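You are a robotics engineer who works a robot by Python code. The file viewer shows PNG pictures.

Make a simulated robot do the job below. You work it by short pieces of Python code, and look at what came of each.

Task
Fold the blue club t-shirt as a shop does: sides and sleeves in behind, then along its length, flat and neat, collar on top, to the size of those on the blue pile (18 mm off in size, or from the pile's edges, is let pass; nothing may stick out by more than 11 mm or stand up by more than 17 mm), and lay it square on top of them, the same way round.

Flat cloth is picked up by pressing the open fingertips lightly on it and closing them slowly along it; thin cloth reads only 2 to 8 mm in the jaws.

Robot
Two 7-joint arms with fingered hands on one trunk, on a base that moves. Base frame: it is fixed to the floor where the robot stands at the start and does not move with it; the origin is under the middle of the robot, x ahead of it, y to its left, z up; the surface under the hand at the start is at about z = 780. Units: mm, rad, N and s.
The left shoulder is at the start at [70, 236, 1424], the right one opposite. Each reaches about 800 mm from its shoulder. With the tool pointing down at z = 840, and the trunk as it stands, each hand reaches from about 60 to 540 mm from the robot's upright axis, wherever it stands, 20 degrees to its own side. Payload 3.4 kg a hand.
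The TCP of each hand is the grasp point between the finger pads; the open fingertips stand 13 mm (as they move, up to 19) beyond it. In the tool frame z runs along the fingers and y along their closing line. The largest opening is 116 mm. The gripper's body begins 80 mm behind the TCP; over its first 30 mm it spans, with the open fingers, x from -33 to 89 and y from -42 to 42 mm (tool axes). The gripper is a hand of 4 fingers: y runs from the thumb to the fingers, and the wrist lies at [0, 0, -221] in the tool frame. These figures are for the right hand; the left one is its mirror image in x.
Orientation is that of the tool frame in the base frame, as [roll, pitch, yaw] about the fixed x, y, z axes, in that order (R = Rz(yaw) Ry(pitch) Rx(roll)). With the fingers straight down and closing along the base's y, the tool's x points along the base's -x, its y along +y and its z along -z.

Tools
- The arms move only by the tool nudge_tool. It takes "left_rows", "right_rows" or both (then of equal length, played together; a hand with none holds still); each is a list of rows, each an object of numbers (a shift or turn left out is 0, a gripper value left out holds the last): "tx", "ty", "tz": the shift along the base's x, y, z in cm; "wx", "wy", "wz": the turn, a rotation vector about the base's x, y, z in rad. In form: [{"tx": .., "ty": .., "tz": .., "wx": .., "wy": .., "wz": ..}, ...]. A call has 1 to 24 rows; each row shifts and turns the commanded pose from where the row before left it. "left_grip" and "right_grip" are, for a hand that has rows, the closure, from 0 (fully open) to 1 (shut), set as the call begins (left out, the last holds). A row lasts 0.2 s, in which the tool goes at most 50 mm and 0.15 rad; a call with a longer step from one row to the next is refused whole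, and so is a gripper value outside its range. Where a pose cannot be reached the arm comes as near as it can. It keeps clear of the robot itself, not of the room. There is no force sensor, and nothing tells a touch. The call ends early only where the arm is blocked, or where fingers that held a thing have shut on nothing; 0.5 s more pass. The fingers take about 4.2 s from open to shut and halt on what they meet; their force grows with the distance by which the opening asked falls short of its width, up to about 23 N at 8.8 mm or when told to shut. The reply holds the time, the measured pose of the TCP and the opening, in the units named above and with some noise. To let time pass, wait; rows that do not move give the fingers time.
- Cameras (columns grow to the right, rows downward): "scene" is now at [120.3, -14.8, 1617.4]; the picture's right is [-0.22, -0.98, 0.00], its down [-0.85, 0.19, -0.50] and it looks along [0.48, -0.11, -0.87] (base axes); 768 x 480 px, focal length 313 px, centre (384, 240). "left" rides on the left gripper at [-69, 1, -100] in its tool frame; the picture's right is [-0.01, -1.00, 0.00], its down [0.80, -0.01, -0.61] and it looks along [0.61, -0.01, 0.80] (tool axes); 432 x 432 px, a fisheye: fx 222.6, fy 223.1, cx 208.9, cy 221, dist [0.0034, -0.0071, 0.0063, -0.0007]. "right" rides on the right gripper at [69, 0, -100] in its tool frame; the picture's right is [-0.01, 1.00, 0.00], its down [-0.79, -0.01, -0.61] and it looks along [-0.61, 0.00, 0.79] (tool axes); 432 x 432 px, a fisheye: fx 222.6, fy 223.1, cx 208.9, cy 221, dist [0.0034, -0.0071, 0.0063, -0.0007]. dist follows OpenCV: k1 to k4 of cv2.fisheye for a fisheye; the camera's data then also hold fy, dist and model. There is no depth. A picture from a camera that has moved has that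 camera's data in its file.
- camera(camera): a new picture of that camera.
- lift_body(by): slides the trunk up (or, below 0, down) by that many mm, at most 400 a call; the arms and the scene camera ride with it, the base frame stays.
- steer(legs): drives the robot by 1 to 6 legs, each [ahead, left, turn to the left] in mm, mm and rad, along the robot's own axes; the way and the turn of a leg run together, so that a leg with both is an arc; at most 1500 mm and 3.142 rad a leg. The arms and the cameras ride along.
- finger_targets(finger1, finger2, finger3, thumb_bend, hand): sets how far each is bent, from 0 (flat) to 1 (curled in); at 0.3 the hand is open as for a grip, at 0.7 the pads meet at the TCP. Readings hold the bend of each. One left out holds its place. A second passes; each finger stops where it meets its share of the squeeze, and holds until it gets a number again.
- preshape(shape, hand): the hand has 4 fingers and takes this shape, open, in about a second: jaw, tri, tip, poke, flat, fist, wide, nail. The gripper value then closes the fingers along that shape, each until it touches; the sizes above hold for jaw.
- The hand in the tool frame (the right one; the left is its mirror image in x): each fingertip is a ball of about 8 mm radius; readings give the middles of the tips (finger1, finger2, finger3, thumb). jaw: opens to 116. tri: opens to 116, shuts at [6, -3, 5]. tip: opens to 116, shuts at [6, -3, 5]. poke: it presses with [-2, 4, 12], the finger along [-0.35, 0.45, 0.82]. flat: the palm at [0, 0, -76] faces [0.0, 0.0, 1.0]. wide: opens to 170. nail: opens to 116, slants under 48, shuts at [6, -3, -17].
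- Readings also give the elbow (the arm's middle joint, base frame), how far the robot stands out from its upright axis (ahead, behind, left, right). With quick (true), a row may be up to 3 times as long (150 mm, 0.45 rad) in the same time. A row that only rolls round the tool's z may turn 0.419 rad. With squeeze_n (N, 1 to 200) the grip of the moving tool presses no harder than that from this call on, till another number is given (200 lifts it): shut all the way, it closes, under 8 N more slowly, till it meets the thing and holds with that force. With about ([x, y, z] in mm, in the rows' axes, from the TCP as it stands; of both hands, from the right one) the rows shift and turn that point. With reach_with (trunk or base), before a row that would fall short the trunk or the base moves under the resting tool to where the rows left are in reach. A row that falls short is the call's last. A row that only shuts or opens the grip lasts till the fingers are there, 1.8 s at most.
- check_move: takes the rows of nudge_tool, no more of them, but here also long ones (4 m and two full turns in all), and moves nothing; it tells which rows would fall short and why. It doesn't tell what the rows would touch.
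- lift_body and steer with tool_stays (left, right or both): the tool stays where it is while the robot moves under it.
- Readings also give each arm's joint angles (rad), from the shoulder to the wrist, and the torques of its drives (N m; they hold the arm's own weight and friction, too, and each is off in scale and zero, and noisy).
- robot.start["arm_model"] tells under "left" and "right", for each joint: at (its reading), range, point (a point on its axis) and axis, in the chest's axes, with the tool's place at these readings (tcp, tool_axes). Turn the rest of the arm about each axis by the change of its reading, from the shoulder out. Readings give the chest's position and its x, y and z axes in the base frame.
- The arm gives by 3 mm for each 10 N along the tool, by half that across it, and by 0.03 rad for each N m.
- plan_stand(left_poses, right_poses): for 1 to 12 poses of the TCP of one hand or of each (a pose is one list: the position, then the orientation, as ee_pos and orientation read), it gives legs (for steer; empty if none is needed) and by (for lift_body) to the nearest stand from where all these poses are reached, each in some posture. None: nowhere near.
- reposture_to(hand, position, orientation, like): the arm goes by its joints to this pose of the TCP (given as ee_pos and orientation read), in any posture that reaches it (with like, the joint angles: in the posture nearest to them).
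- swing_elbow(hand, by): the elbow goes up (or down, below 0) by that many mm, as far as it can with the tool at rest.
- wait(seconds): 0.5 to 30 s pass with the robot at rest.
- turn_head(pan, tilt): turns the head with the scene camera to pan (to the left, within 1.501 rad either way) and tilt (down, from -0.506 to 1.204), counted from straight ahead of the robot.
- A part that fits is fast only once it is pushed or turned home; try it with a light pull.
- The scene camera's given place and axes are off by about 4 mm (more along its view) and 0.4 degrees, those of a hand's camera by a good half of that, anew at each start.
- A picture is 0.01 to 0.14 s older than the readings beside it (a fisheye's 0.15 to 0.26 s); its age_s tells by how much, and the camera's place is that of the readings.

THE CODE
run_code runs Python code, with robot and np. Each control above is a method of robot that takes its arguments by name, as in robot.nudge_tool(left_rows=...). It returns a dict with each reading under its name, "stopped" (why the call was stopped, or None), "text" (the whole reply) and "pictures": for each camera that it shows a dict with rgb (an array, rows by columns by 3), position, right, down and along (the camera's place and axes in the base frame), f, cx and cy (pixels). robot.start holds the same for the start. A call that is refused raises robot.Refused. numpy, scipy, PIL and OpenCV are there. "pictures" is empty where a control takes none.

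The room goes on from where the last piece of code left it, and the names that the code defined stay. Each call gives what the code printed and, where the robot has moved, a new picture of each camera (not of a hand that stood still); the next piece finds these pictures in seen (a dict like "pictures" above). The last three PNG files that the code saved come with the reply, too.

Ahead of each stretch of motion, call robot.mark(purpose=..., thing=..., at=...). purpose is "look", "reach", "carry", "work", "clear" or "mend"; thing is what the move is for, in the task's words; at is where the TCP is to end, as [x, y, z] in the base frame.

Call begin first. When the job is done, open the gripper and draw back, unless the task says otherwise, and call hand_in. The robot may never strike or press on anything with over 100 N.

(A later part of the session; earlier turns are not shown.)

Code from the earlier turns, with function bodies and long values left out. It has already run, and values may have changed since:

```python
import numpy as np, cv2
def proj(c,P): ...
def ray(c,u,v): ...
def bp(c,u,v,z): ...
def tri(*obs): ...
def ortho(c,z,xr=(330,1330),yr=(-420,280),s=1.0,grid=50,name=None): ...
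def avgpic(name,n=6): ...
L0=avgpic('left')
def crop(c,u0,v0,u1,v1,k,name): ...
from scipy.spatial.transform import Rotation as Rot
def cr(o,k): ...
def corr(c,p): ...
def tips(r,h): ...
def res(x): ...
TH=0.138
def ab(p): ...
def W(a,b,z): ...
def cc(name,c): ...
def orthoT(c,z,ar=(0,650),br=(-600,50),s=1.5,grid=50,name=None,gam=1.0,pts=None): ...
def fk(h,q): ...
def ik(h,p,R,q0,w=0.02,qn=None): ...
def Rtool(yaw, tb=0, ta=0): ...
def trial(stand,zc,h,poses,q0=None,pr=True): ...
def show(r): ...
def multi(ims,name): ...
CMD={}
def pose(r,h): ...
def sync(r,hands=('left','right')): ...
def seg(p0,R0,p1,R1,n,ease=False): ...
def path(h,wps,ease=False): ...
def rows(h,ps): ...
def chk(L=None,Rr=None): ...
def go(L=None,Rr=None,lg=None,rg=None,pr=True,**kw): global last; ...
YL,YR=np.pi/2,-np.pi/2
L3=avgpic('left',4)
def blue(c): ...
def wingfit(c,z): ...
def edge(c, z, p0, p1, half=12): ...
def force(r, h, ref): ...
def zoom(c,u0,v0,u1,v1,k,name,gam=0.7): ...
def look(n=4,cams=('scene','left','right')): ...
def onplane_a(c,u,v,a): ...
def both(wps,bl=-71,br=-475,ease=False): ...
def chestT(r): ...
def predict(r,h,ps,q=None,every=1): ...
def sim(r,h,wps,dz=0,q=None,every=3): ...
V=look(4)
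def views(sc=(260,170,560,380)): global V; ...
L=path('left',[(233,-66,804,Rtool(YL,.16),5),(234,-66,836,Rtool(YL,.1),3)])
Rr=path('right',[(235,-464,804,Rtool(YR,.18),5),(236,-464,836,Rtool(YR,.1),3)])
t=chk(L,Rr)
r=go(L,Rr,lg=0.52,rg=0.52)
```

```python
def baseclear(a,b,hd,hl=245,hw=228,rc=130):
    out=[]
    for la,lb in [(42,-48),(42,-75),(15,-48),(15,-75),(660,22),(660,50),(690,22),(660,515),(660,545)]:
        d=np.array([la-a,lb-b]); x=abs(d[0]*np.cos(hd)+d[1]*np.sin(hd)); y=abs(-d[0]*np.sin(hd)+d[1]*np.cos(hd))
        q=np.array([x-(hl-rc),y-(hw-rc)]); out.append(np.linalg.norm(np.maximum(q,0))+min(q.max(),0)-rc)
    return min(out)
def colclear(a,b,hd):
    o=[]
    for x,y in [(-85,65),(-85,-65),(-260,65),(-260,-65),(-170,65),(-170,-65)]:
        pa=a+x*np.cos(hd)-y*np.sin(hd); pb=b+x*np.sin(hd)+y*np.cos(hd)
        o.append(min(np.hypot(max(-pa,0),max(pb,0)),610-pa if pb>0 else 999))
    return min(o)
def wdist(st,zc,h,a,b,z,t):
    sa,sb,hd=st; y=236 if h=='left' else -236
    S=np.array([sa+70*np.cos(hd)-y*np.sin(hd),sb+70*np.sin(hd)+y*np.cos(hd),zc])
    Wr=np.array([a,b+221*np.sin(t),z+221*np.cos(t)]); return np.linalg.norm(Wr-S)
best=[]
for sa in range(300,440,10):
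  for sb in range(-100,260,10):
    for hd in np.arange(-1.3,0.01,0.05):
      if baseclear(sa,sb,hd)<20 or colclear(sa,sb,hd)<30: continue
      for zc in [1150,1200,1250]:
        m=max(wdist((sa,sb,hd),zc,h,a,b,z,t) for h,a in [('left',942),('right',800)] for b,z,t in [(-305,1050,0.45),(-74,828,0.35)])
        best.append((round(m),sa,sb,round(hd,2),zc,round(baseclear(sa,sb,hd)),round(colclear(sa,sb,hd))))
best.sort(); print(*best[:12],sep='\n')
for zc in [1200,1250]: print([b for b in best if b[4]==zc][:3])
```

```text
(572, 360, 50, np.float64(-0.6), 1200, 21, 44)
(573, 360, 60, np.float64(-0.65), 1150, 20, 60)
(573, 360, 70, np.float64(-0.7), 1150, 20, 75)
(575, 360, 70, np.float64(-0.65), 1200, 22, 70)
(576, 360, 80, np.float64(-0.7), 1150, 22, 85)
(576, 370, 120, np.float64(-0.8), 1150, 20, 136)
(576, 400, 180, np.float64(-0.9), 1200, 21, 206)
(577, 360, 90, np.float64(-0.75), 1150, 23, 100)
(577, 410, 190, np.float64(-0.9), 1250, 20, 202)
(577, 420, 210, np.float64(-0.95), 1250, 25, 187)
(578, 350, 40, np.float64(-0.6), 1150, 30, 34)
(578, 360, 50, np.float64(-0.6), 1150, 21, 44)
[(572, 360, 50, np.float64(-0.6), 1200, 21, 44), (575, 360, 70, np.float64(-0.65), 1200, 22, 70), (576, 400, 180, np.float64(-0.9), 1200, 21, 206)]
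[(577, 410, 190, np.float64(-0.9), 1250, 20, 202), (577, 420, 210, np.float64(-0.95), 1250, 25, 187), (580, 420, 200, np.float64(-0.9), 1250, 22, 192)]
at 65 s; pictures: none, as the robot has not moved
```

```python
def wd2(st,zc,h,a,b,z,ts,s):
    sa,sb,hd=st; y=236 if h=='left' else -236
    S=np.array([sa+70*np.cos(hd)-y*np.sin(hd),sb+70*np.sin(hd)+y*np.cos(hd),zc])
    d=[np.linalg.norm(np.array([a-221*np.sin(s),b+221*np.sin(t)*np.cos(s),z+221*np.cos(t)*np.cos(s)])-S) for t in ts]
    i=int(np.argmin(d)); return d[i],ts[i]
ok=[(sa,sb,hd) for sa in range(320,440,10) for sb in range(-40,300,10) for hd in np.arange(-1.2,-0.1,0.05) if baseclear(sa,sb,hd)>=22 and colclear(sa,sb,hd)>=40]
for s in [0,0.12]:
  best=[]
  for st in ok:
    for zc in [1100,1150,1200]:
        v=[wd2(st,zc,h,a,b,z,ts,s) for h,a in [('left',942),('right',800)] for b,z,ts in [(-305,1050,[.3,.5,.7,.9]),(-74,828,[.25,.35,.5])]]
        best.append((round(max(x[0] for x in v)),st[0],st[1],round(float(st[2]),2),zc,round(baseclear(*st)),round(colclear(*st)),[(round(x[0]),x[1]) for x in v]))
  best.sort(); print('s',s,*best[:8],sep='\n')
```

```text
s
0
(529, 420, 200, -0.85, 1150, 26, 197, [(529, 0.9), (423, 0.5), (527, 0.9), (522, 0.25)])
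(531, 410, 180, -0.8, 1150, 22, 196, [(531, 0.9), (429, 0.5), (521, 0.9), (522, 0.25)])
(531, 430, 210, -0.85, 1200, 27, 187, [(531, 0.9), (440, 0.5), (519, 0.9), (526, 0.25)])
(532, 400, 170, -0.8, 1150, 22, 186, [(529, 0.9), (430, 0.5), (529, 0.9), (532, 0.25)])
(532, 420, 190, -0.8, 1200, 23, 203, [(532, 0.9), (445, 0.5), (512, 0.9), (525, 0.25)])
(532, 430, 210, -0.9, 1150, 23, 182, [(520, 0.9), (412, 0.5), (532, 0.9), (523, 0.25)])
(532, 430, 210, -0.85, 1150, 27, 187, [(532, 0.9), (423, 0.5), (520, 0.9), (513, 0.25)])
(533, 420, 190, -0.8, 1150, 23, 203, [(533, 0.9), (428, 0.5), (513, 0.9), (512, 0.25)])
s
0.12
(507, 430, 210, -0.9, 1150, 23, 182, [(507, 0.9), (395, 0.5), (506, 0.9), (498, 0.25)])
(511, 430, 210, -0.9, 1200, 23, 182, [(506, 0.9), (414, 0.5), (505, 0.9), (511, 0.25)])
(512, 410, 190, -0.85, 1150, 25, 207, [(512, 0.9), (406, 0.5), (509, 0.9), (507, 0.25)])
(513, 430, 210, -0.9, 1100, 23, 182, [(513, 0.9), (382, 0.5), (512, 0.9), (489, 0.25)])
(514, 400, 170, -0.8, 1150, 22, 186, [(514, 0.9), (411, 0.5), (503, 0.9), (507, 0.25)])
(514, 420, 200, -0.85, 1200, 26, 197, [(514, 0.9), (424, 0.5), (501, 0.9), (510, 0.25)])
(514, 430, 220, -0.9, 1200, 31, 182, [(514, 0.9), (421, 0.5), (508, 0.9), (512, 0.25)])
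(515, 410, 180, -0.8, 1200, 22, 196, [(515, 0.9), (429, 0.5), (494, 0.9), (510, 0.25)])
at 65 s; pictures: none, as the robot has not moved
```

```python
orthoT(V['right'],787,ar=(20,280),br=(-600,-300),s=2.8,grid=20,name='/tmp/w/1.jpg',gam=.6)
orthoT(V['left'],787,ar=(20,280),br=(-300,0),s=2.8,grid=20,name='/tmp/w/2.jpg',gam=.6)
multi(['/tmp/w/2.jpg','/tmp/w/1.jpg'],'a.png')
def stand(r):
    b=r['robot x, y, heading']; return np.r_[ab(np.array(b[:2])),b[2]-TH]
def leg(s,e):
    th=e[2]-s[2]; d=np.array(e[:2])-np.array(s[:2]); an=-(s[2]+th/2)
    v=np.array([[np.cos(an),-np.sin(an)],[np.sin(an),np.cos(an)]])@d/np.sinc(th/2/np.pi)
    return [float(v[0]),float(v[1]),float(th)]
def roll(s,l,n=20):
    o=[]
    for t in np.linspace(0,1,n+1):
        th=l[2]*t; an=s[2]+th/2
        o.append(np.r_[s[:2]+np.array([[np.cos(an),-np.sin(an)],[np.sin(an),np.cos(an)]])@np.array(l[:2])*t*np.sinc(th/2/np.pi),s[2]+th])
    return o
s0=stand(r); M=np.array([-195,185,-0.72]); Pst=np.array([170,235,-np.pi/2])
legs=[leg(s0,M),leg(M,Pst)]; print(legs)
for s_,l in [(s0,legs[0]),(M,legs[1])]:
    print([(tuple(np.round(x[:2])),round(baseclear(*x)),round(colclear(*x))) for x in roll(s_,l,6)])
L=path('left',[(228,-105,870,Rtool(YL),7)],True); Rr=path('right',[(228,-247,870,Rtool(YR),7)],True)
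predict(r,'right',Rr,every=2); predict(r,'left',L,every=7)
t=chk(L,Rr)
```

```text
[[-53.26951040138254, 341.0557243843011, -0.709], [108.32341473472549, 363.98238697887774, -0.8507963267948966]]
[((np.float64(-266.0), np.float64(-146.0)), 35, 350), ((np.float64(-271.0), np.float64(-88.0)), 33, 346), ((np.float64(-269.0), np.float64(-31.0)), 34, 339), ((np.float64(-260.0), np.float64(26.0)), 38, 337), ((np.float64(-245.0), np.float64(81.0)), 45, 340), ((np.float64(-223.0), np.float64(135.0)), 55, 349), ((np.float64(-195.0), np.float64(185.0)), 67, 358)]
[((np.float64(-195.0), np.float64(185.0)), 67, 358), ((np.float64(-139.0), np.float64(215.0)), 55, 340), ((np.float64(-80.0), np.float64(236.0)), 46, 327), ((np.float64(-18.0), np.float64(249.0)), 39, 320), ((np.float64(45.0), np.float64(254.0)), 37, 320), ((np.float64(108.0), np.float64(249.0)), 39, 324), ((np.float64(170.0), np.float64(235.0)), 41, 320)]
right [ 234. -411.] 844 err 0 [ 0.48  0.18 -0.18  1.16  0.25 -1.68  0.08] elbow [ -53. -428.] 1081
right [ 231. -336.] 856 err 0 [ 0.44  0.07 -0.26  1.26  0.18 -1.72  0.21] elbow [ -59. -395.] 1073
right [ 229. -269.] 867 err 0 [ 0.45 -0.04 -0.34  1.28  0.12 -1.72  0.33] elbow [ -59. -363.] 1074
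right [ 228. -247.] 870 err 0 [ 0.45 -0.07 -0.37  1.27  0.09 -1.72  0.36] elbow [ -58. -352.] 1075
left [ 228. -105.] 870 err 0 [ 1.08  0.23 -1.55  1.16 -1.98  1.31  0.99] elbow [ 48. 124.] 1181
every row is in reach
left fingertips at the last pose, as now bent (base frame): [[604.0, 155.0, 865.0], [610.0, 117.0, 864.0], [681.0, 127.0, 864.0], [676.0, 163.0, 864.0]]
right fingertips at the last pose, as now bent (base frame): [[696.0, 24.0, 865.0], [701.0, -14.0, 866.0], [629.0, -24.0, 865.0], [624.0, 13.0, 865.0]]
at 65 s; pictures: scene, a.png
```

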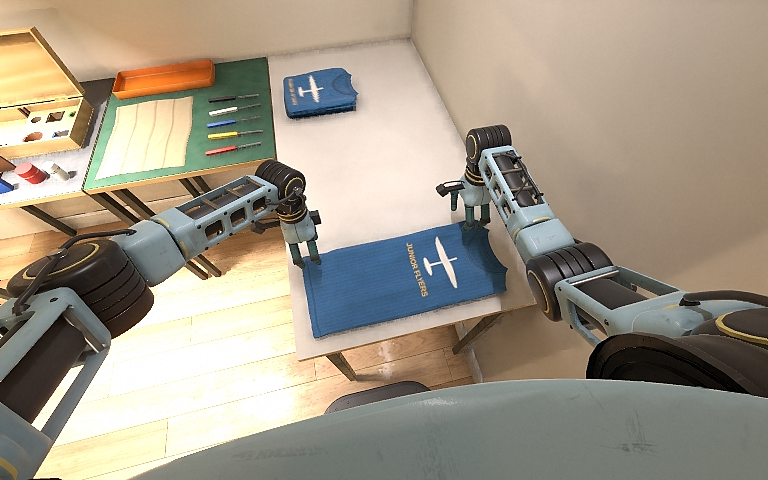

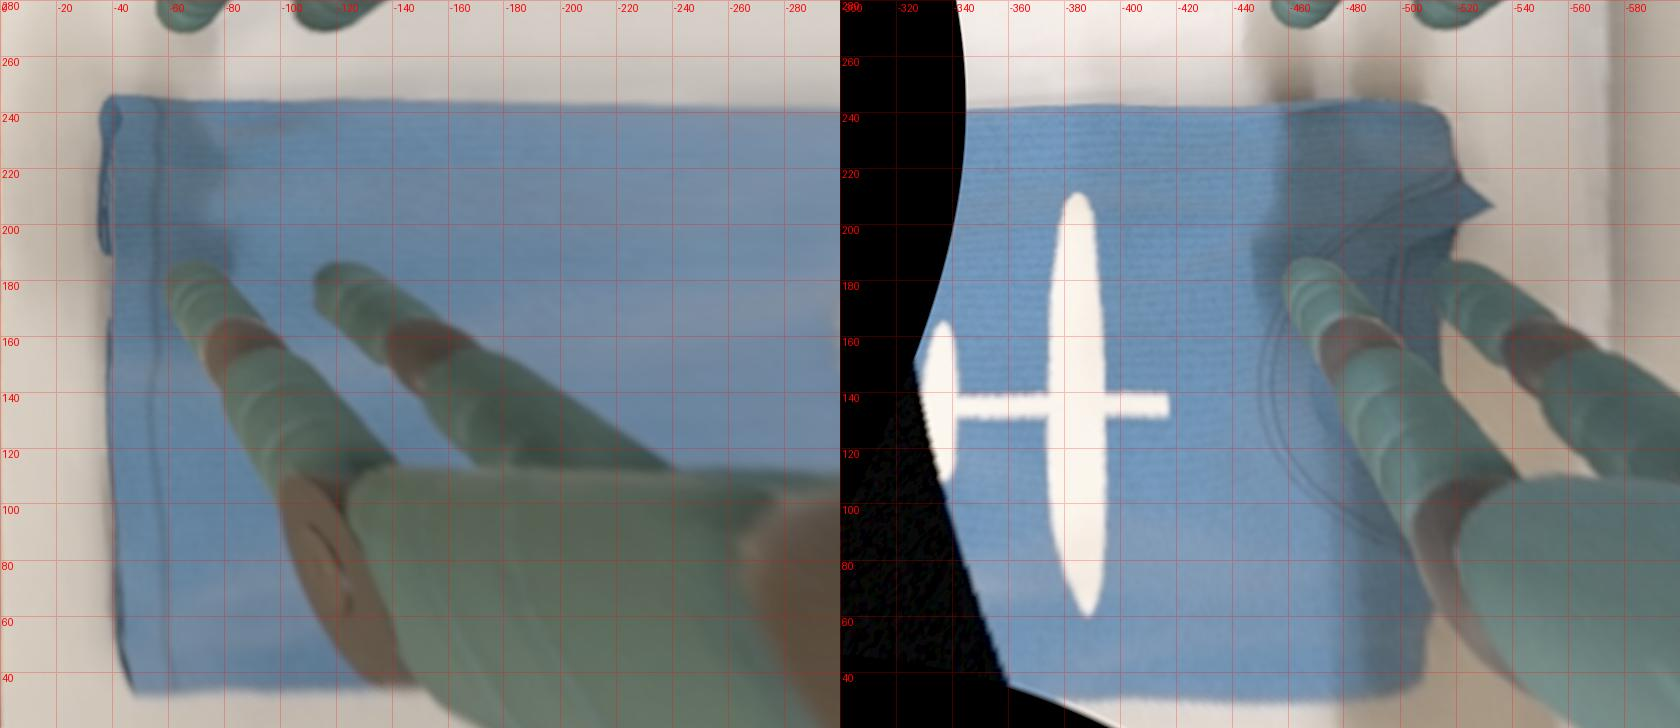

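```python
robot.mark(purpose='reach',thing='blue club t-shirt, line of the length fold',at=W(212,-273,800).tolist())
L=path('left',[(240,-103,870,Rtool(YL),7)],True); Rr=path('right',[(240,-250,870,Rtool(YR),7)],True)
r=go(L,Rr,lg=0.46,rg=0.46)
V6=look(3)
orthoT(V6['scene'],792,ar=(-20,300),br=(-600,20),s=2.2,grid=20,name='a.png')
r=robot.steer(legs=[legs[0]]); show(r)
if not r['stopped']:
    r=robot.steer(legs=[leg(stand(r),Pst)]); show(r)
```

```text
left ab [ 239.7 -102. ] z 869.4 rpy [3.14, 0.002, -1.435] open 61.3 elbow [ 49. 120.] 1183.0 q [1.093, 0.218, -1.543, 1.119, -1.969, 1.306, 0.96] tq [12.99, -1.76, 5.33, 1.31, -0.01, 0.06, 0.06]
right ab [ 239.8 -249. ] z 870.0 rpy [-3.14, 0.0, 1.705] open 61.8 elbow [ -50. -351.] 1080.0 q [0.485, -0.079, -0.356, 1.225, 0.098, -1.705, 0.354] tq [10.74, -2.03, 1.46, 5.37, -0.08, -0.01, 0.08]
base [-265.6 -145.5] -0.011 chest [161.5, 35.4, 1308.2] out [580.0, 260.0, 330.0, 290.0] t 67.0 stopped None
  left meas-cmd [-0.3  1.  -0.6] [ 0.002  0.002 -0.002] tips [[-18.9, 38.7, 4.3], [19.1, 39.6, 4.9], [19.6, -39.3, 5.3], [-18.6, -39.3, 4.6]]
  right meas-cmd [-0.2  1.   0. ] [ 0.     0.002 -0.004] tips [[19.8, 39.4, 4.7], [-19.1, 39.0, 4.7], [-19.1, -39.3, 4.1], [17.8, -39.4, 4.5]]
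left ab [ 220.9 -100. ] z 869.6 rpy [3.14, 0.002, -2.14] open 61.3 elbow [220. 192.] 1183.0 q [1.093, 0.218, -1.543, 1.119, -1.969, 1.306, 0.962] tq [12.6, -1.6, 5.19, 1.66, 0.01, -0.06, 0.0]
right ab [ 125.8 -212.3] z 870.2 rpy [-3.14, 0.002, 1.0] open 61.8 elbow [-161. -102.] 1080.0 q [0.485, -0.077, -0.356, 1.227, 0.098, -1.707, 0.353] tq [11.4, -2.62, 1.33, 4.88, -0.14, 0.13, 0.1]
base [-189.1  202.2] -0.718 chest [189.6, 381.4, 1308.2] out [580.0, 260.0, 330.0, 290.0] t 69.8 stopped None
left ab [ 216.8 -273.2] z 869.3 rpy [3.14, 0.002, -2.983] open 61.3 elbow [435. -78.] 1183.0 q [1.093, 0.216, -1.543, 1.117, -1.969, 1.306, 0.962] tq [12.72, -0.75, 5.31, 1.94, -0.05, -0.02, 0.1]
right ab [  69.8 -276.8] z 869.9 rpy [-3.14, 0.002, 0.157] open 61.8 elbow [-39.  11.] 1080.0 q [0.485, -0.077, -0.356, 1.225, 0.099, -1.705, 0.353] tq [10.75, -2.46, 1.26, 5.52, -0.16, -0.01, 0.13]
base [166.1 234.3] -1.566 chest [535.8, 462.8, 1308.2] out [580.0, 260.0, 330.0, 290.0] t 72.9 stopped None
at 73 s; pictures: scene, right, left, a.png
```

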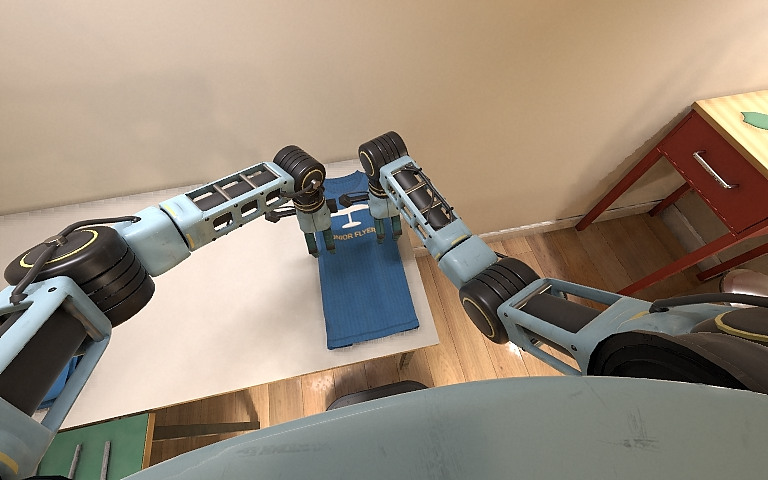

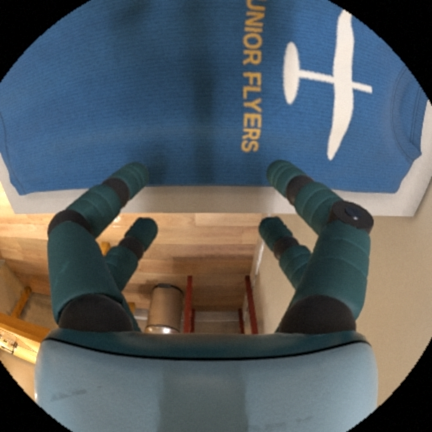

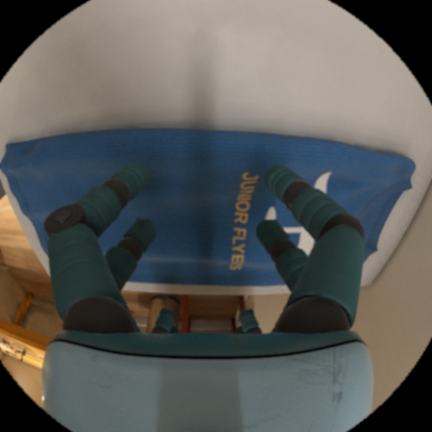

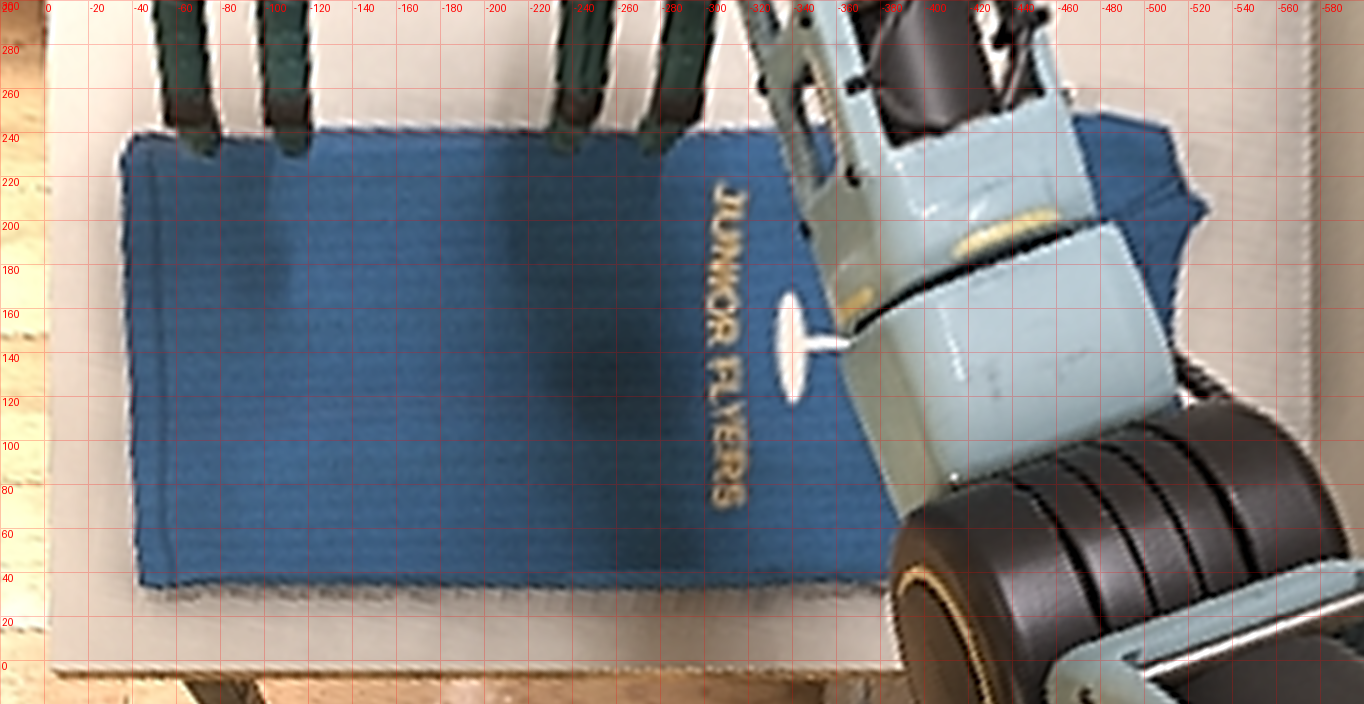

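```python
V=look(4); V7=V
pp=[(212+i*19,-273+j*39) for i in(-1,1) for j in(-1,1)]+[(65+i*19,-273+j*39) for i in(-1,1) for j in(-1,1)]
orthoT(V['scene'],790,ar=(-20,280),br=(-600,20),s=2.2,grid=20,name='a.png',pts=pp)
orthoT(V['right'],790,ar=(-20,280),br=(-600,20),s=2.2,grid=20,name='b.png',gam=.6,pts=pp)
orthoT(V['left'],790,ar=(-20,280),br=(-600,20),s=2.2,grid=20,name='c.png',gam=.6,pts=pp)
```

```text
at 73 s; pictures: a.png, b.png, c.png
```

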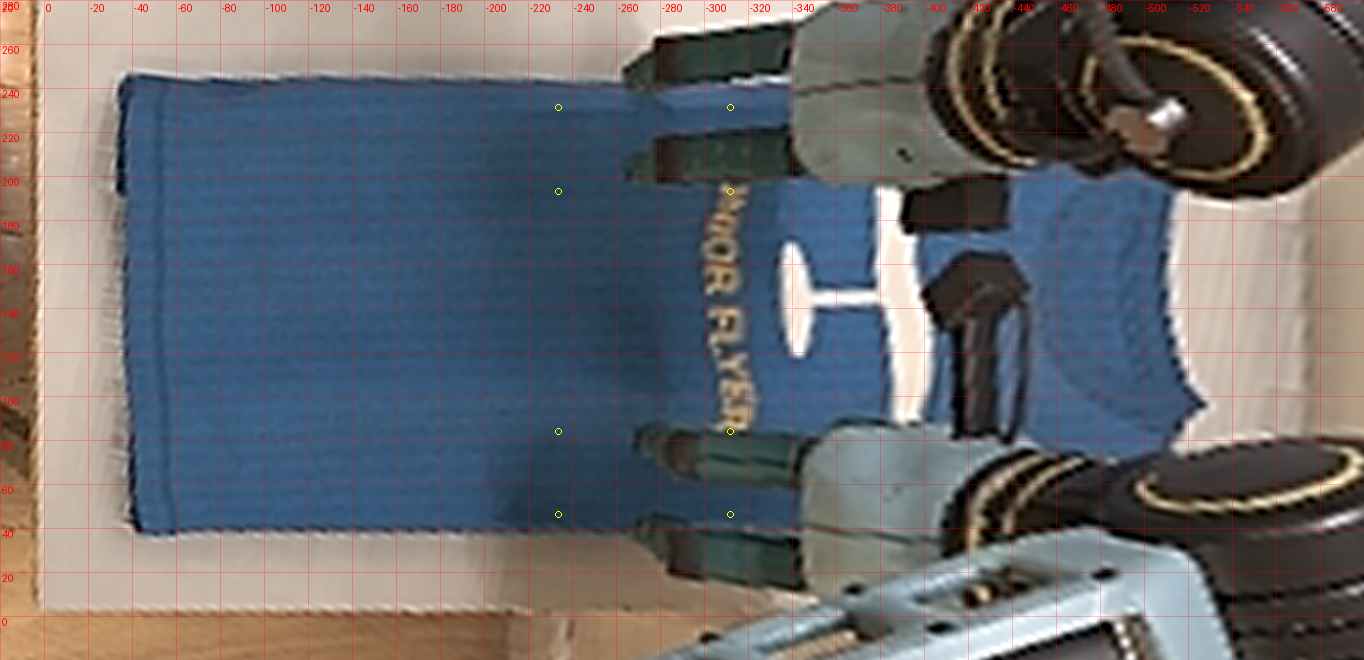

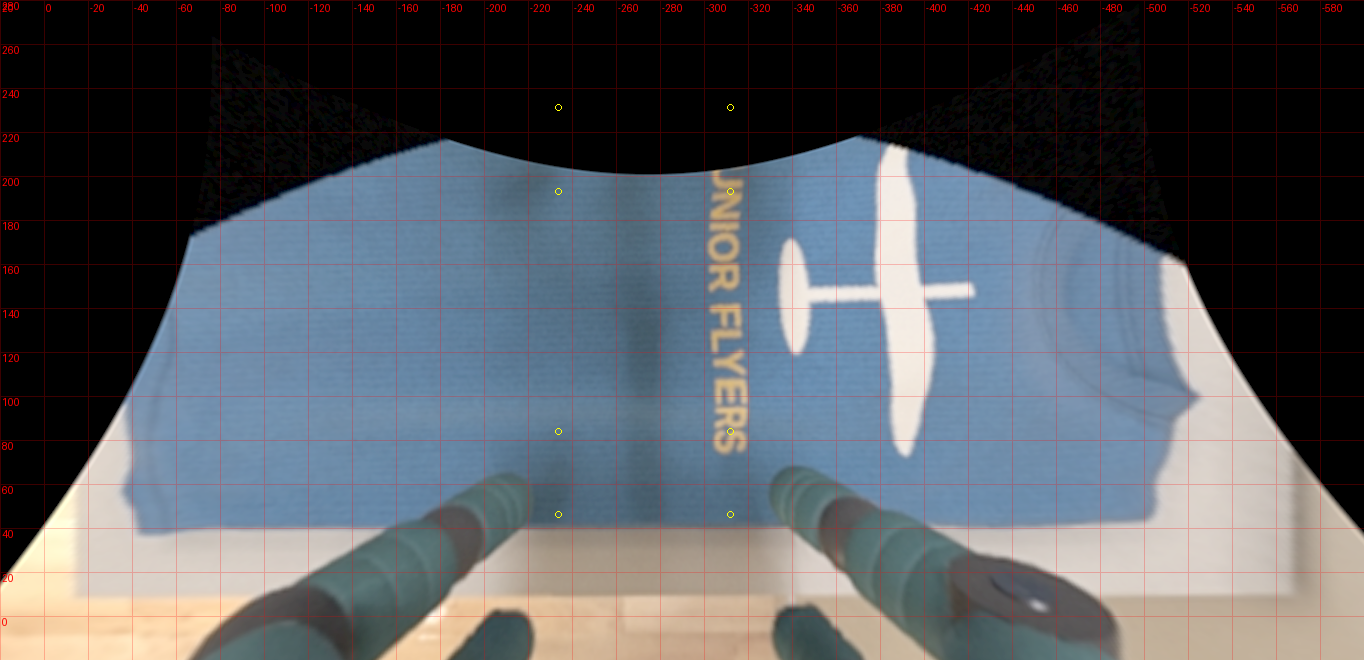

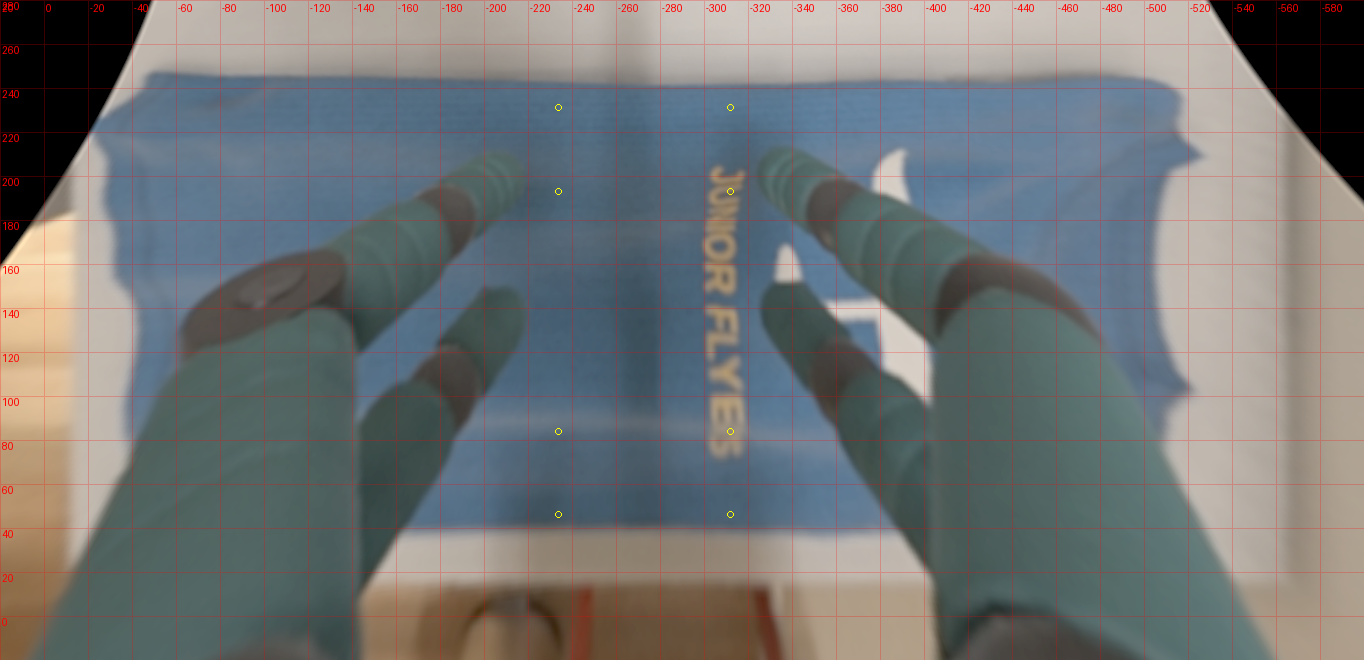

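```python
sync(r); ref=r
Y2L,Y2R=0.0,-np.pi   # closing along b
print(Rot.from_matrix(Rtool(Y2L)@CMD['left'][1].T).as_rotvec(),Rot.from_matrix(Rtool(Y2R)@CMD['right'][1].T).as_rotvec())
def both2(wps,al=212,ar=70,ease=False):
    return (path('left',[(al,b,z,Rtool(Y2L,0,t),n) for b,z,t,n in wps],ease),path('right',[(ar,b,z,Rtool(Y2R,0,t),n) for b,z,t,n in wps],ease))
L,Rr=both2([(-271,812,0,4),(-271,795.5,0,4)])
t=chk(L,Rr)
if 'every row is in reach' in t:
    r=go(L,Rr)
    print([force(r,h,ref) for h in ['left','right']])
    V=look(3)
    zoom(V['left'],80,90,340,340,3,'/tmp/w/1.jpg',0.6); zoom(V['right'],80,90,340,340,3,'/tmp/w/2.jpg',0.6)
    multi(['/tmp/w/1.jpg','/tmp/w/2.jpg'],'a.png')
```

```text
[-0.00187071  0.00174276 -0.02059424] [-0.00128145 -0.00221238 -0.0189984 ]
every row is in reach
left fingertips at the last pose, as now bent (base frame): [[663.0, 16.0, 792.0], [625.0, 10.0, 791.0], [636.0, -67.0, 791.0], [673.0, -62.0, 791.0]]
right fingertips at the last pose, as now bent (base frame): [[534.0, -81.0, 791.0], [496.0, -86.0, 792.0], [485.0, -9.0, 791.0], [522.0, -4.0, 791.0]]
left ab [ 211.4 -271. ] z 796.9 rpy [-3.138, 0.002, -2.998] open 61.3 elbow [392. -64.] 1156.0 q [0.984, 0.063, -1.578, 0.796, -1.991, 1.14, 0.827] tq [10.69, -1.89, 3.23, 1.19, -0.09, -0.09, 0.01]
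right ab [  70.1 -270.6] z 796.7 rpy [-3.138, 0.0, 0.14] open 61.9 elbow [-33.  11.] 1081.0 q [0.487, -0.098, -0.358, 0.97, 0.086, -1.461, 0.358] tq [9.53, -1.46, 1.26, 3.78, -0.13, 0.09, 0.09]
base [166.3 234.2] -1.566 chest [534.9, 464.1, 1308.3] out [570.0, 260.0, 300.0, 290.0] t 75.0 stopped None
  left meas-cmd [-0.6  0.   1.4] [-0.004 -0.002  0.006] tips [[-18.9, 38.7, 4.3], [19.1, 39.6, 4.9], [19.6, -39.3, 5.3], [-18.6, -39.3, 4.6]]
  right meas-cmd [0.1 0.4 1.2] [0.004 0.    0.002] tips [[19.8, 39.4, 4.7], [-19.1, 39.0, 4.7], [-19.1, -39.3, 4.1], [17.8, -39.4, 4.5]]
[np.float64(5.001536866195786), np.float64(4.009163639050311)]
at 75 s; pictures: scene, right, left, a.png
```

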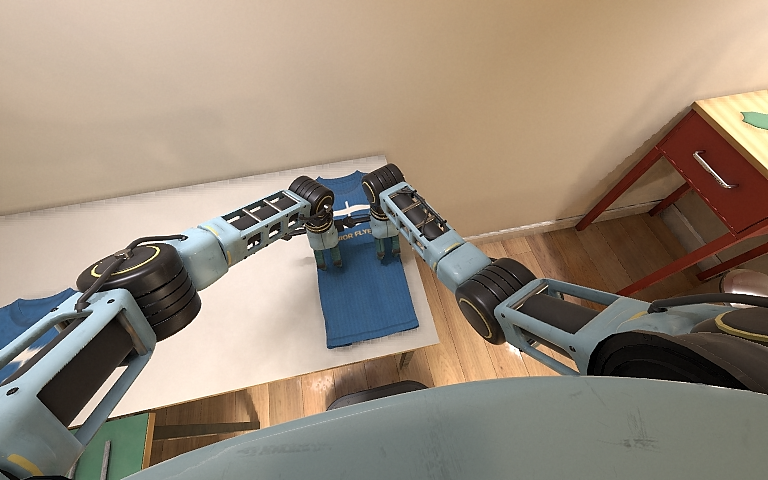

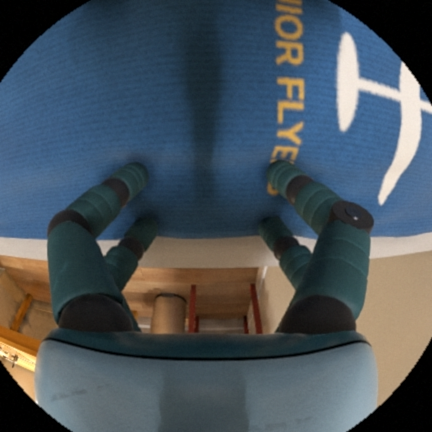

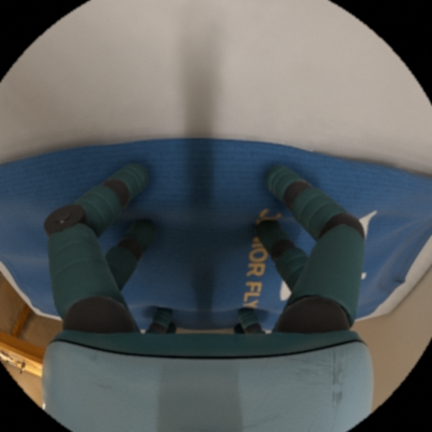

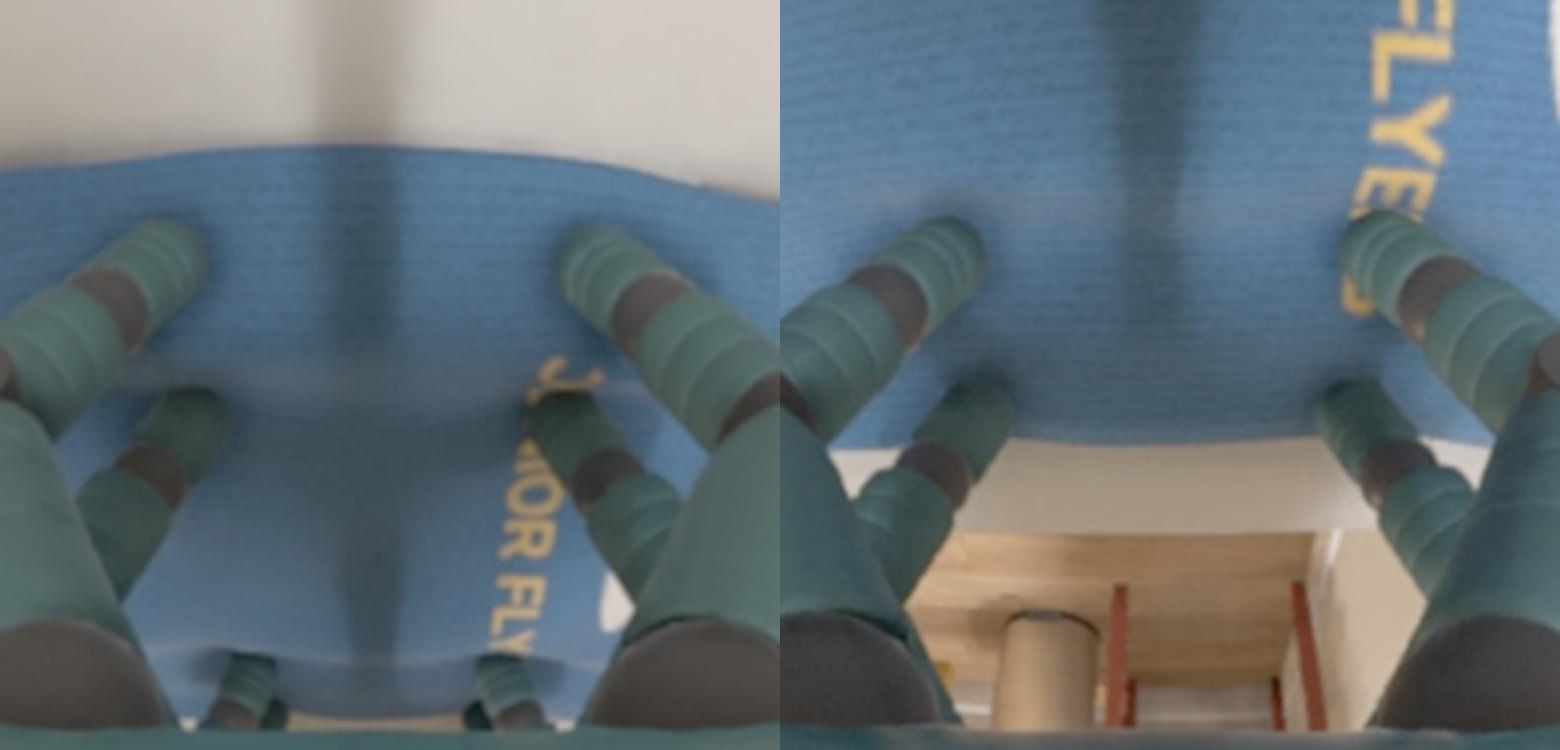

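```python
L,Rr=both2([(-271,794.5,0,1),(-271,794.5,0,5)])
r=go(L,Rr,lg=0.78,rg=0.78)
print([force(r,h,ref) for h in ['left','right']])
V=look(3)
zoom(V['left'],110,90,310,340,4,'/tmp/w/1.jpg',0.5); zoom(V['right'],110,50,310,300,4,'/tmp/w/2.jpg',0.5)
multi(['/tmp/w/1.jpg','/tmp/w/2.jpg'],'a.png')
zoom(V['scene'],280,160,460,360,6,'b.png',0.8)
```

```text
left ab [ 211.2 -270.7] z 796.0 rpy [-3.138, 0.002, -2.998] open 16.6 elbow [391. -64.] 1156.0 q [0.983, 0.059, -1.578, 0.791, -1.991, 1.138, 0.826] tq [11.02, -1.66, 2.98, 1.06, -0.05, 0.04, 0.01]
right ab [  69.8 -270.6] z 796.2 rpy [-3.138, 0.0, 0.14] open 15.0 elbow [-33.  10.] 1081.0 q [0.489, -0.098, -0.358, 0.965, 0.086, -1.459, 0.358] tq [9.7, -2.26, 1.12, 3.72, -0.13, 0.05, 0.11]
base [166.3 234.2] -1.566 chest [534.8, 464.4, 1308.2] out [560.0, 260.0, 300.0, 290.0] t 77.0 stopped None
  left meas-cmd [-0.8  0.3  1.5] [-0.004 -0.002  0.006] tips [[-18.4, 13.5, 2.2], [19.8, 12.2, 3.2], [19.0, -12.9, 2.8], [-18.5, -13.0, 3.5]]
  right meas-cmd [-0.2  0.4  1.7] [0.004 0.    0.002] tips [[19.3, 13.6, 3.5], [-19.1, 12.8, 3.7], [-19.4, -12.6, 3.3], [18.4, -12.4, 3.2]]
[np.float64(4.75400659354057), np.float64(3.495366540503708)]
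at 78 s; pictures: scene, right, left, a.png, b.png
```

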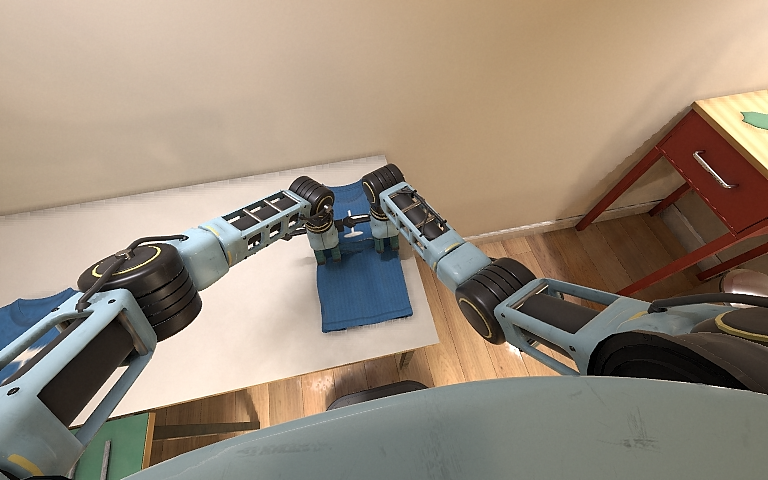

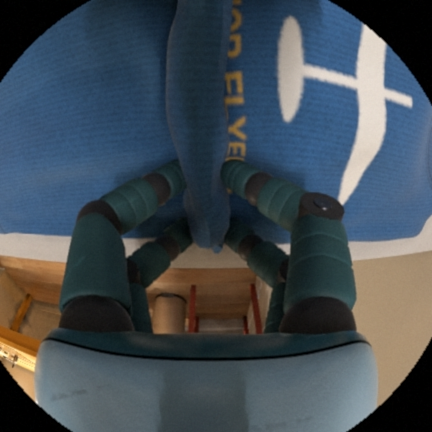

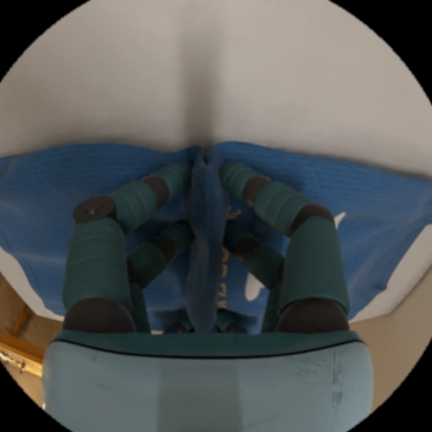

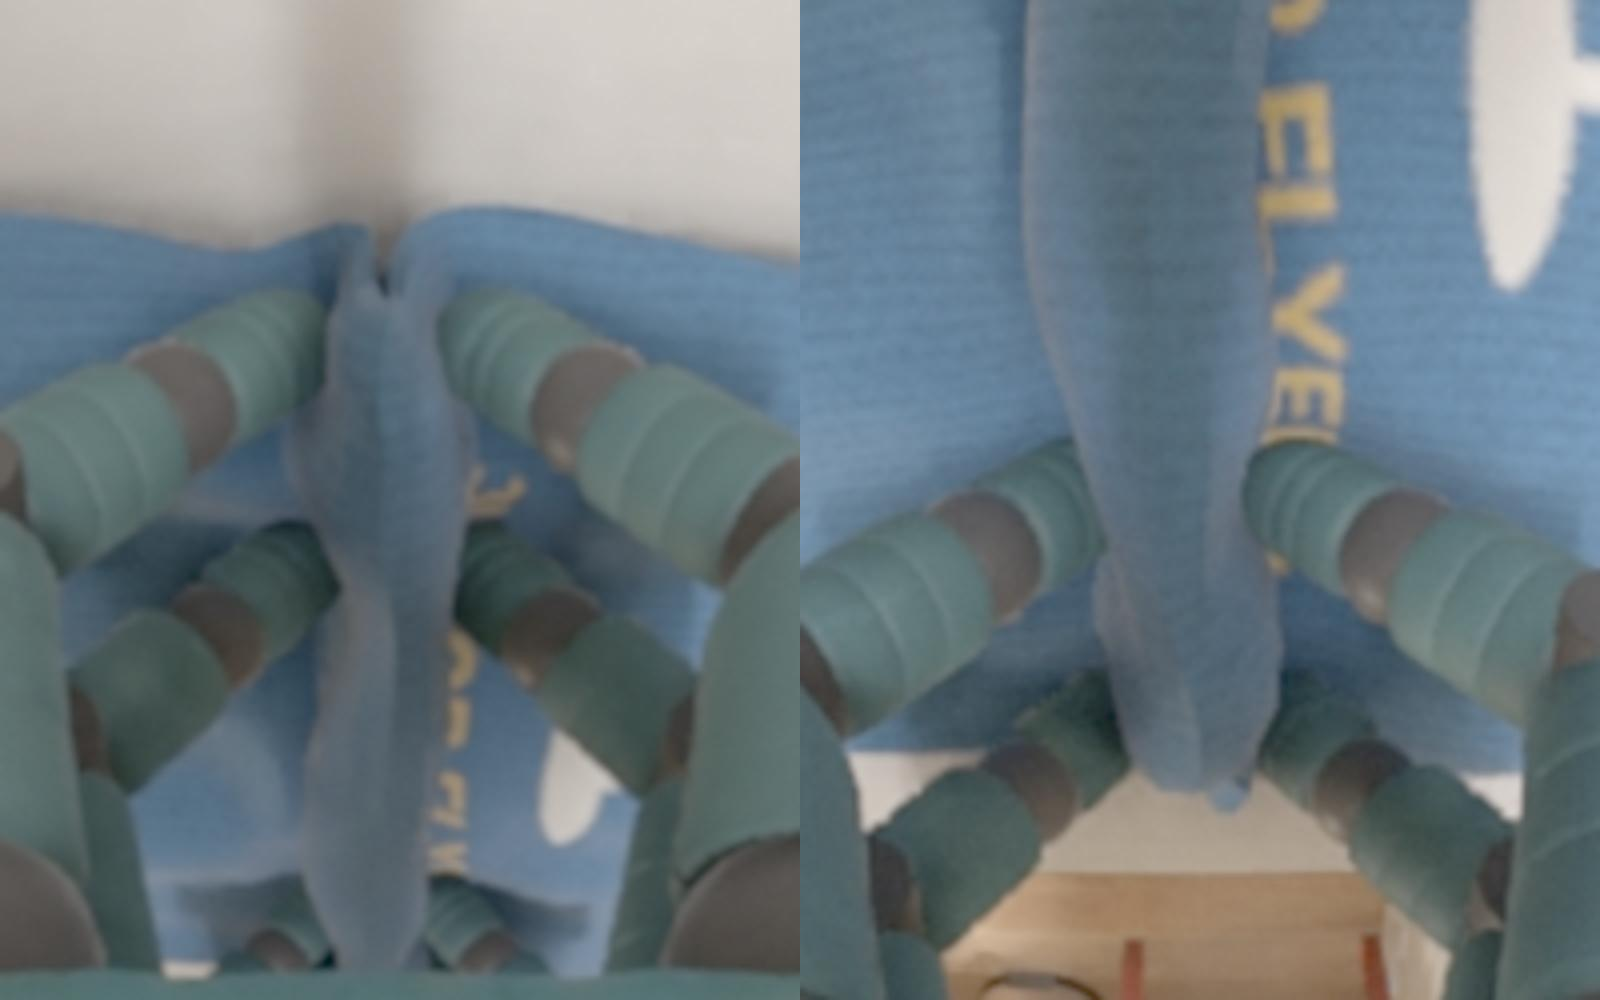

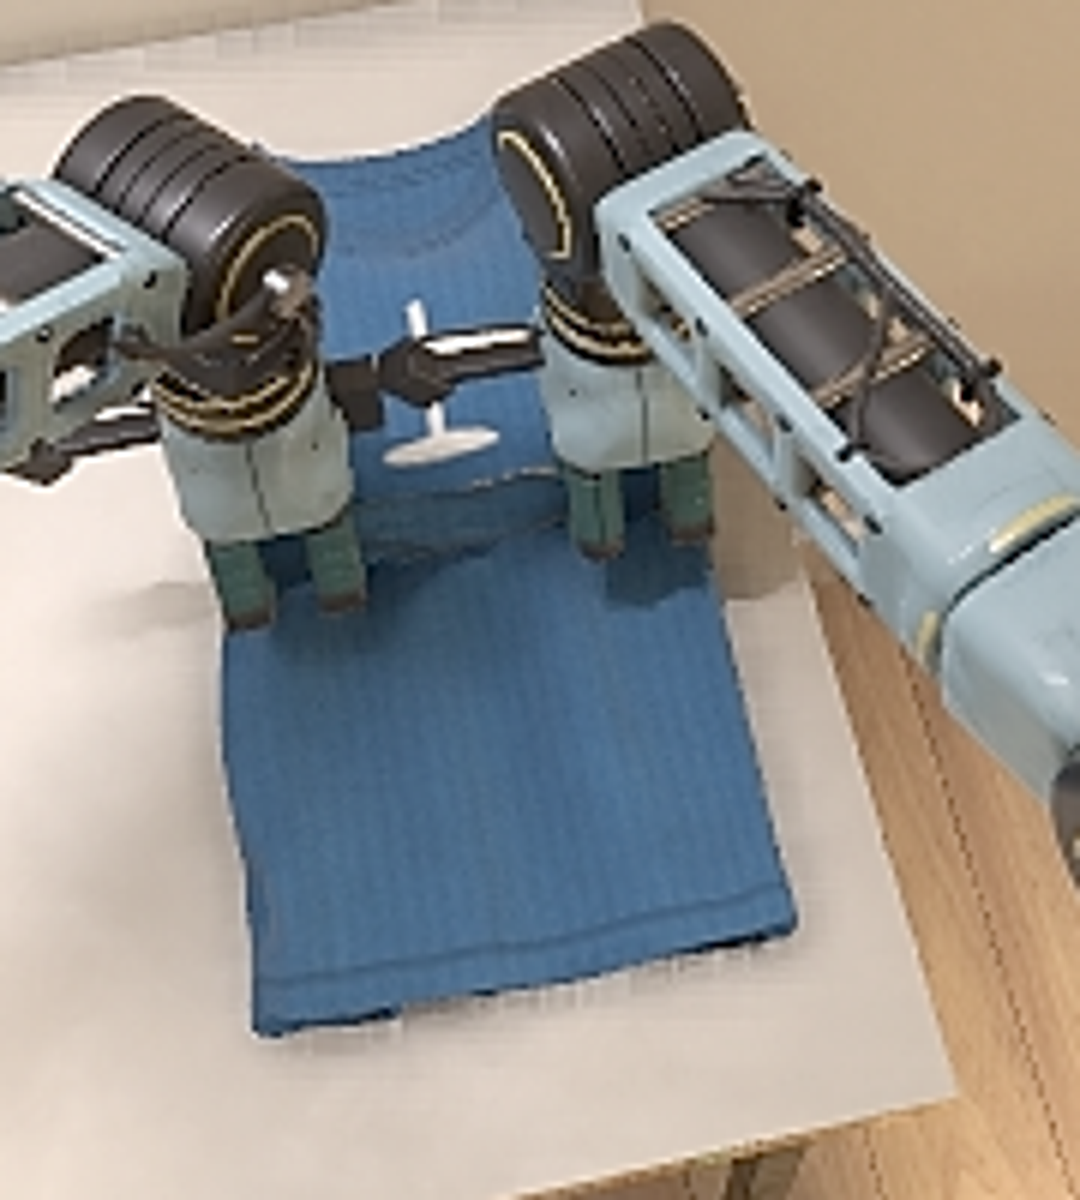

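```python
robot.mark(purpose='work',thing='blue club t-shirt: fold along its length, hem behind',at=W(212,-290,1060).tolist())
r=go([CMD['left']]*3,[CMD['right']]*3,lg=1,rg=1)
L,Rr=both2([(-272,810,0,2),(-285,900,-0.12,7)],al=213,ar=69)
t=chk(L,Rr)
if 'every row is in reach' in t:
    r=go(L,Rr)
V=look(3)
zoom(V['left'],110,60,310,340,4,'/tmp/w/1.jpg',0.5); zoom(V['right'],110,20,310,300,4,'/tmp/w/2.jpg',0.5)
multi(['/tmp/w/1.jpg','/tmp/w/2.jpg'],'a.png')
zoom(V['scene'],270,140,450,340,6,'b.png',0.8)
```

```text
left ab [ 211.1 -271.1] z 795.7 rpy [-3.138, 0.002, -2.998] open 13.9 elbow [391. -64.] 1156.0 q [0.983, 0.059, -1.578, 0.791, -1.991, 1.136, 0.826] tq [10.95, -1.67, 3.27, 1.08, -0.07, 0.06, 0.02]
right ab [  69.8 -270.8] z 795.6 rpy [-3.138, 0.0, 0.14] open 12.9 elbow [-33.  11.] 1081.0 q [0.487, -0.098, -0.36, 0.967, 0.086, -1.457, 0.358] tq [9.62, -1.83, 1.16, 4.27, -0.14, -0.03, 0.13]
base [166.3 234.2] -1.566 chest [534.9, 463.8, 1308.2] out [560.0, 260.0, 300.0, 290.0] t 78.5 stopped None
  left meas-cmd [-0.9 -0.1  1.2] [-0.004 -0.002  0.006] tips [[-19.1, 8.9, 1.5], [19.2, 10.0, 2.4], [19.1, -9.8, 1.9], [-18.3, -10.6, 1.9]]
  right meas-cmd [-0.2  0.2  1.1] [0.004 0.    0.002] tips [[18.9, 10.4, 3.2], [-19.3, 10.3, 3.3], [-18.9, -9.6, 3.0], [19.4, -9.6, 1.6]]
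every row is in reach
left fingertips at the last pose, as now bent (base frame): [[670.0, -28.0, 897.0], [633.0, -32.0, 897.0], [635.0, -52.0, 900.0], [673.0, -46.0, 900.0]]
right fingertips at the last pose, as now bent (base frame): [[531.0, -67.0, 899.0], [493.0, -72.0, 899.0], [491.0, -53.0, 897.0], [528.0, -47.0, 898.0]]
left ab [ 213.3 -283.8] z 901.1 rpy [-3.021, 0.005, -3.004] open 13.8 elbow [452. -81.] 1196.0 q [1.143, 0.283, -1.559, 1.29, -2.053, 1.302, 1.065] tq [13.12, -0.97, 6.0, 1.56, -0.08, 0.02, 0.01]
right ab [  69.4 -284.1] z 900.8 rpy [3.021, 0.0, 0.14] open 12.8 elbow [-43.  25.] 1071.0 q [0.428, -0.058, -0.368, 1.414, 0.058, -1.717, 0.382] tq [10.94, -2.11, 1.28, 5.32, -0.24, 0.13, 0.16]
base [166.3 234.2] -1.566 chest [535.1, 463.1, 1308.2] out [570.0, 260.0, 350.0, 290.0] t 80.8 stopped None
  left meas-cmd [0.3 1.2 1.1] [-0.001 -0.005 -0.   ] tips [[-19.1, 8.9, 1.5], [18.7, 9.0, 1.5], [19.5, -9.9, 3.4], [-18.3, -10.6, 1.9]]
  right meas-cmd [0.4 0.9 0.8] [-0.001 -0.     0.002] tips [[18.9, 10.4, 3.2], [-19.3, 10.3, 3.3], [-18.6, -7.8, 2.3], [19.4, -9.6, 1.6]]
at 81 s; pictures: scene, right, left, a.png, b.png
```

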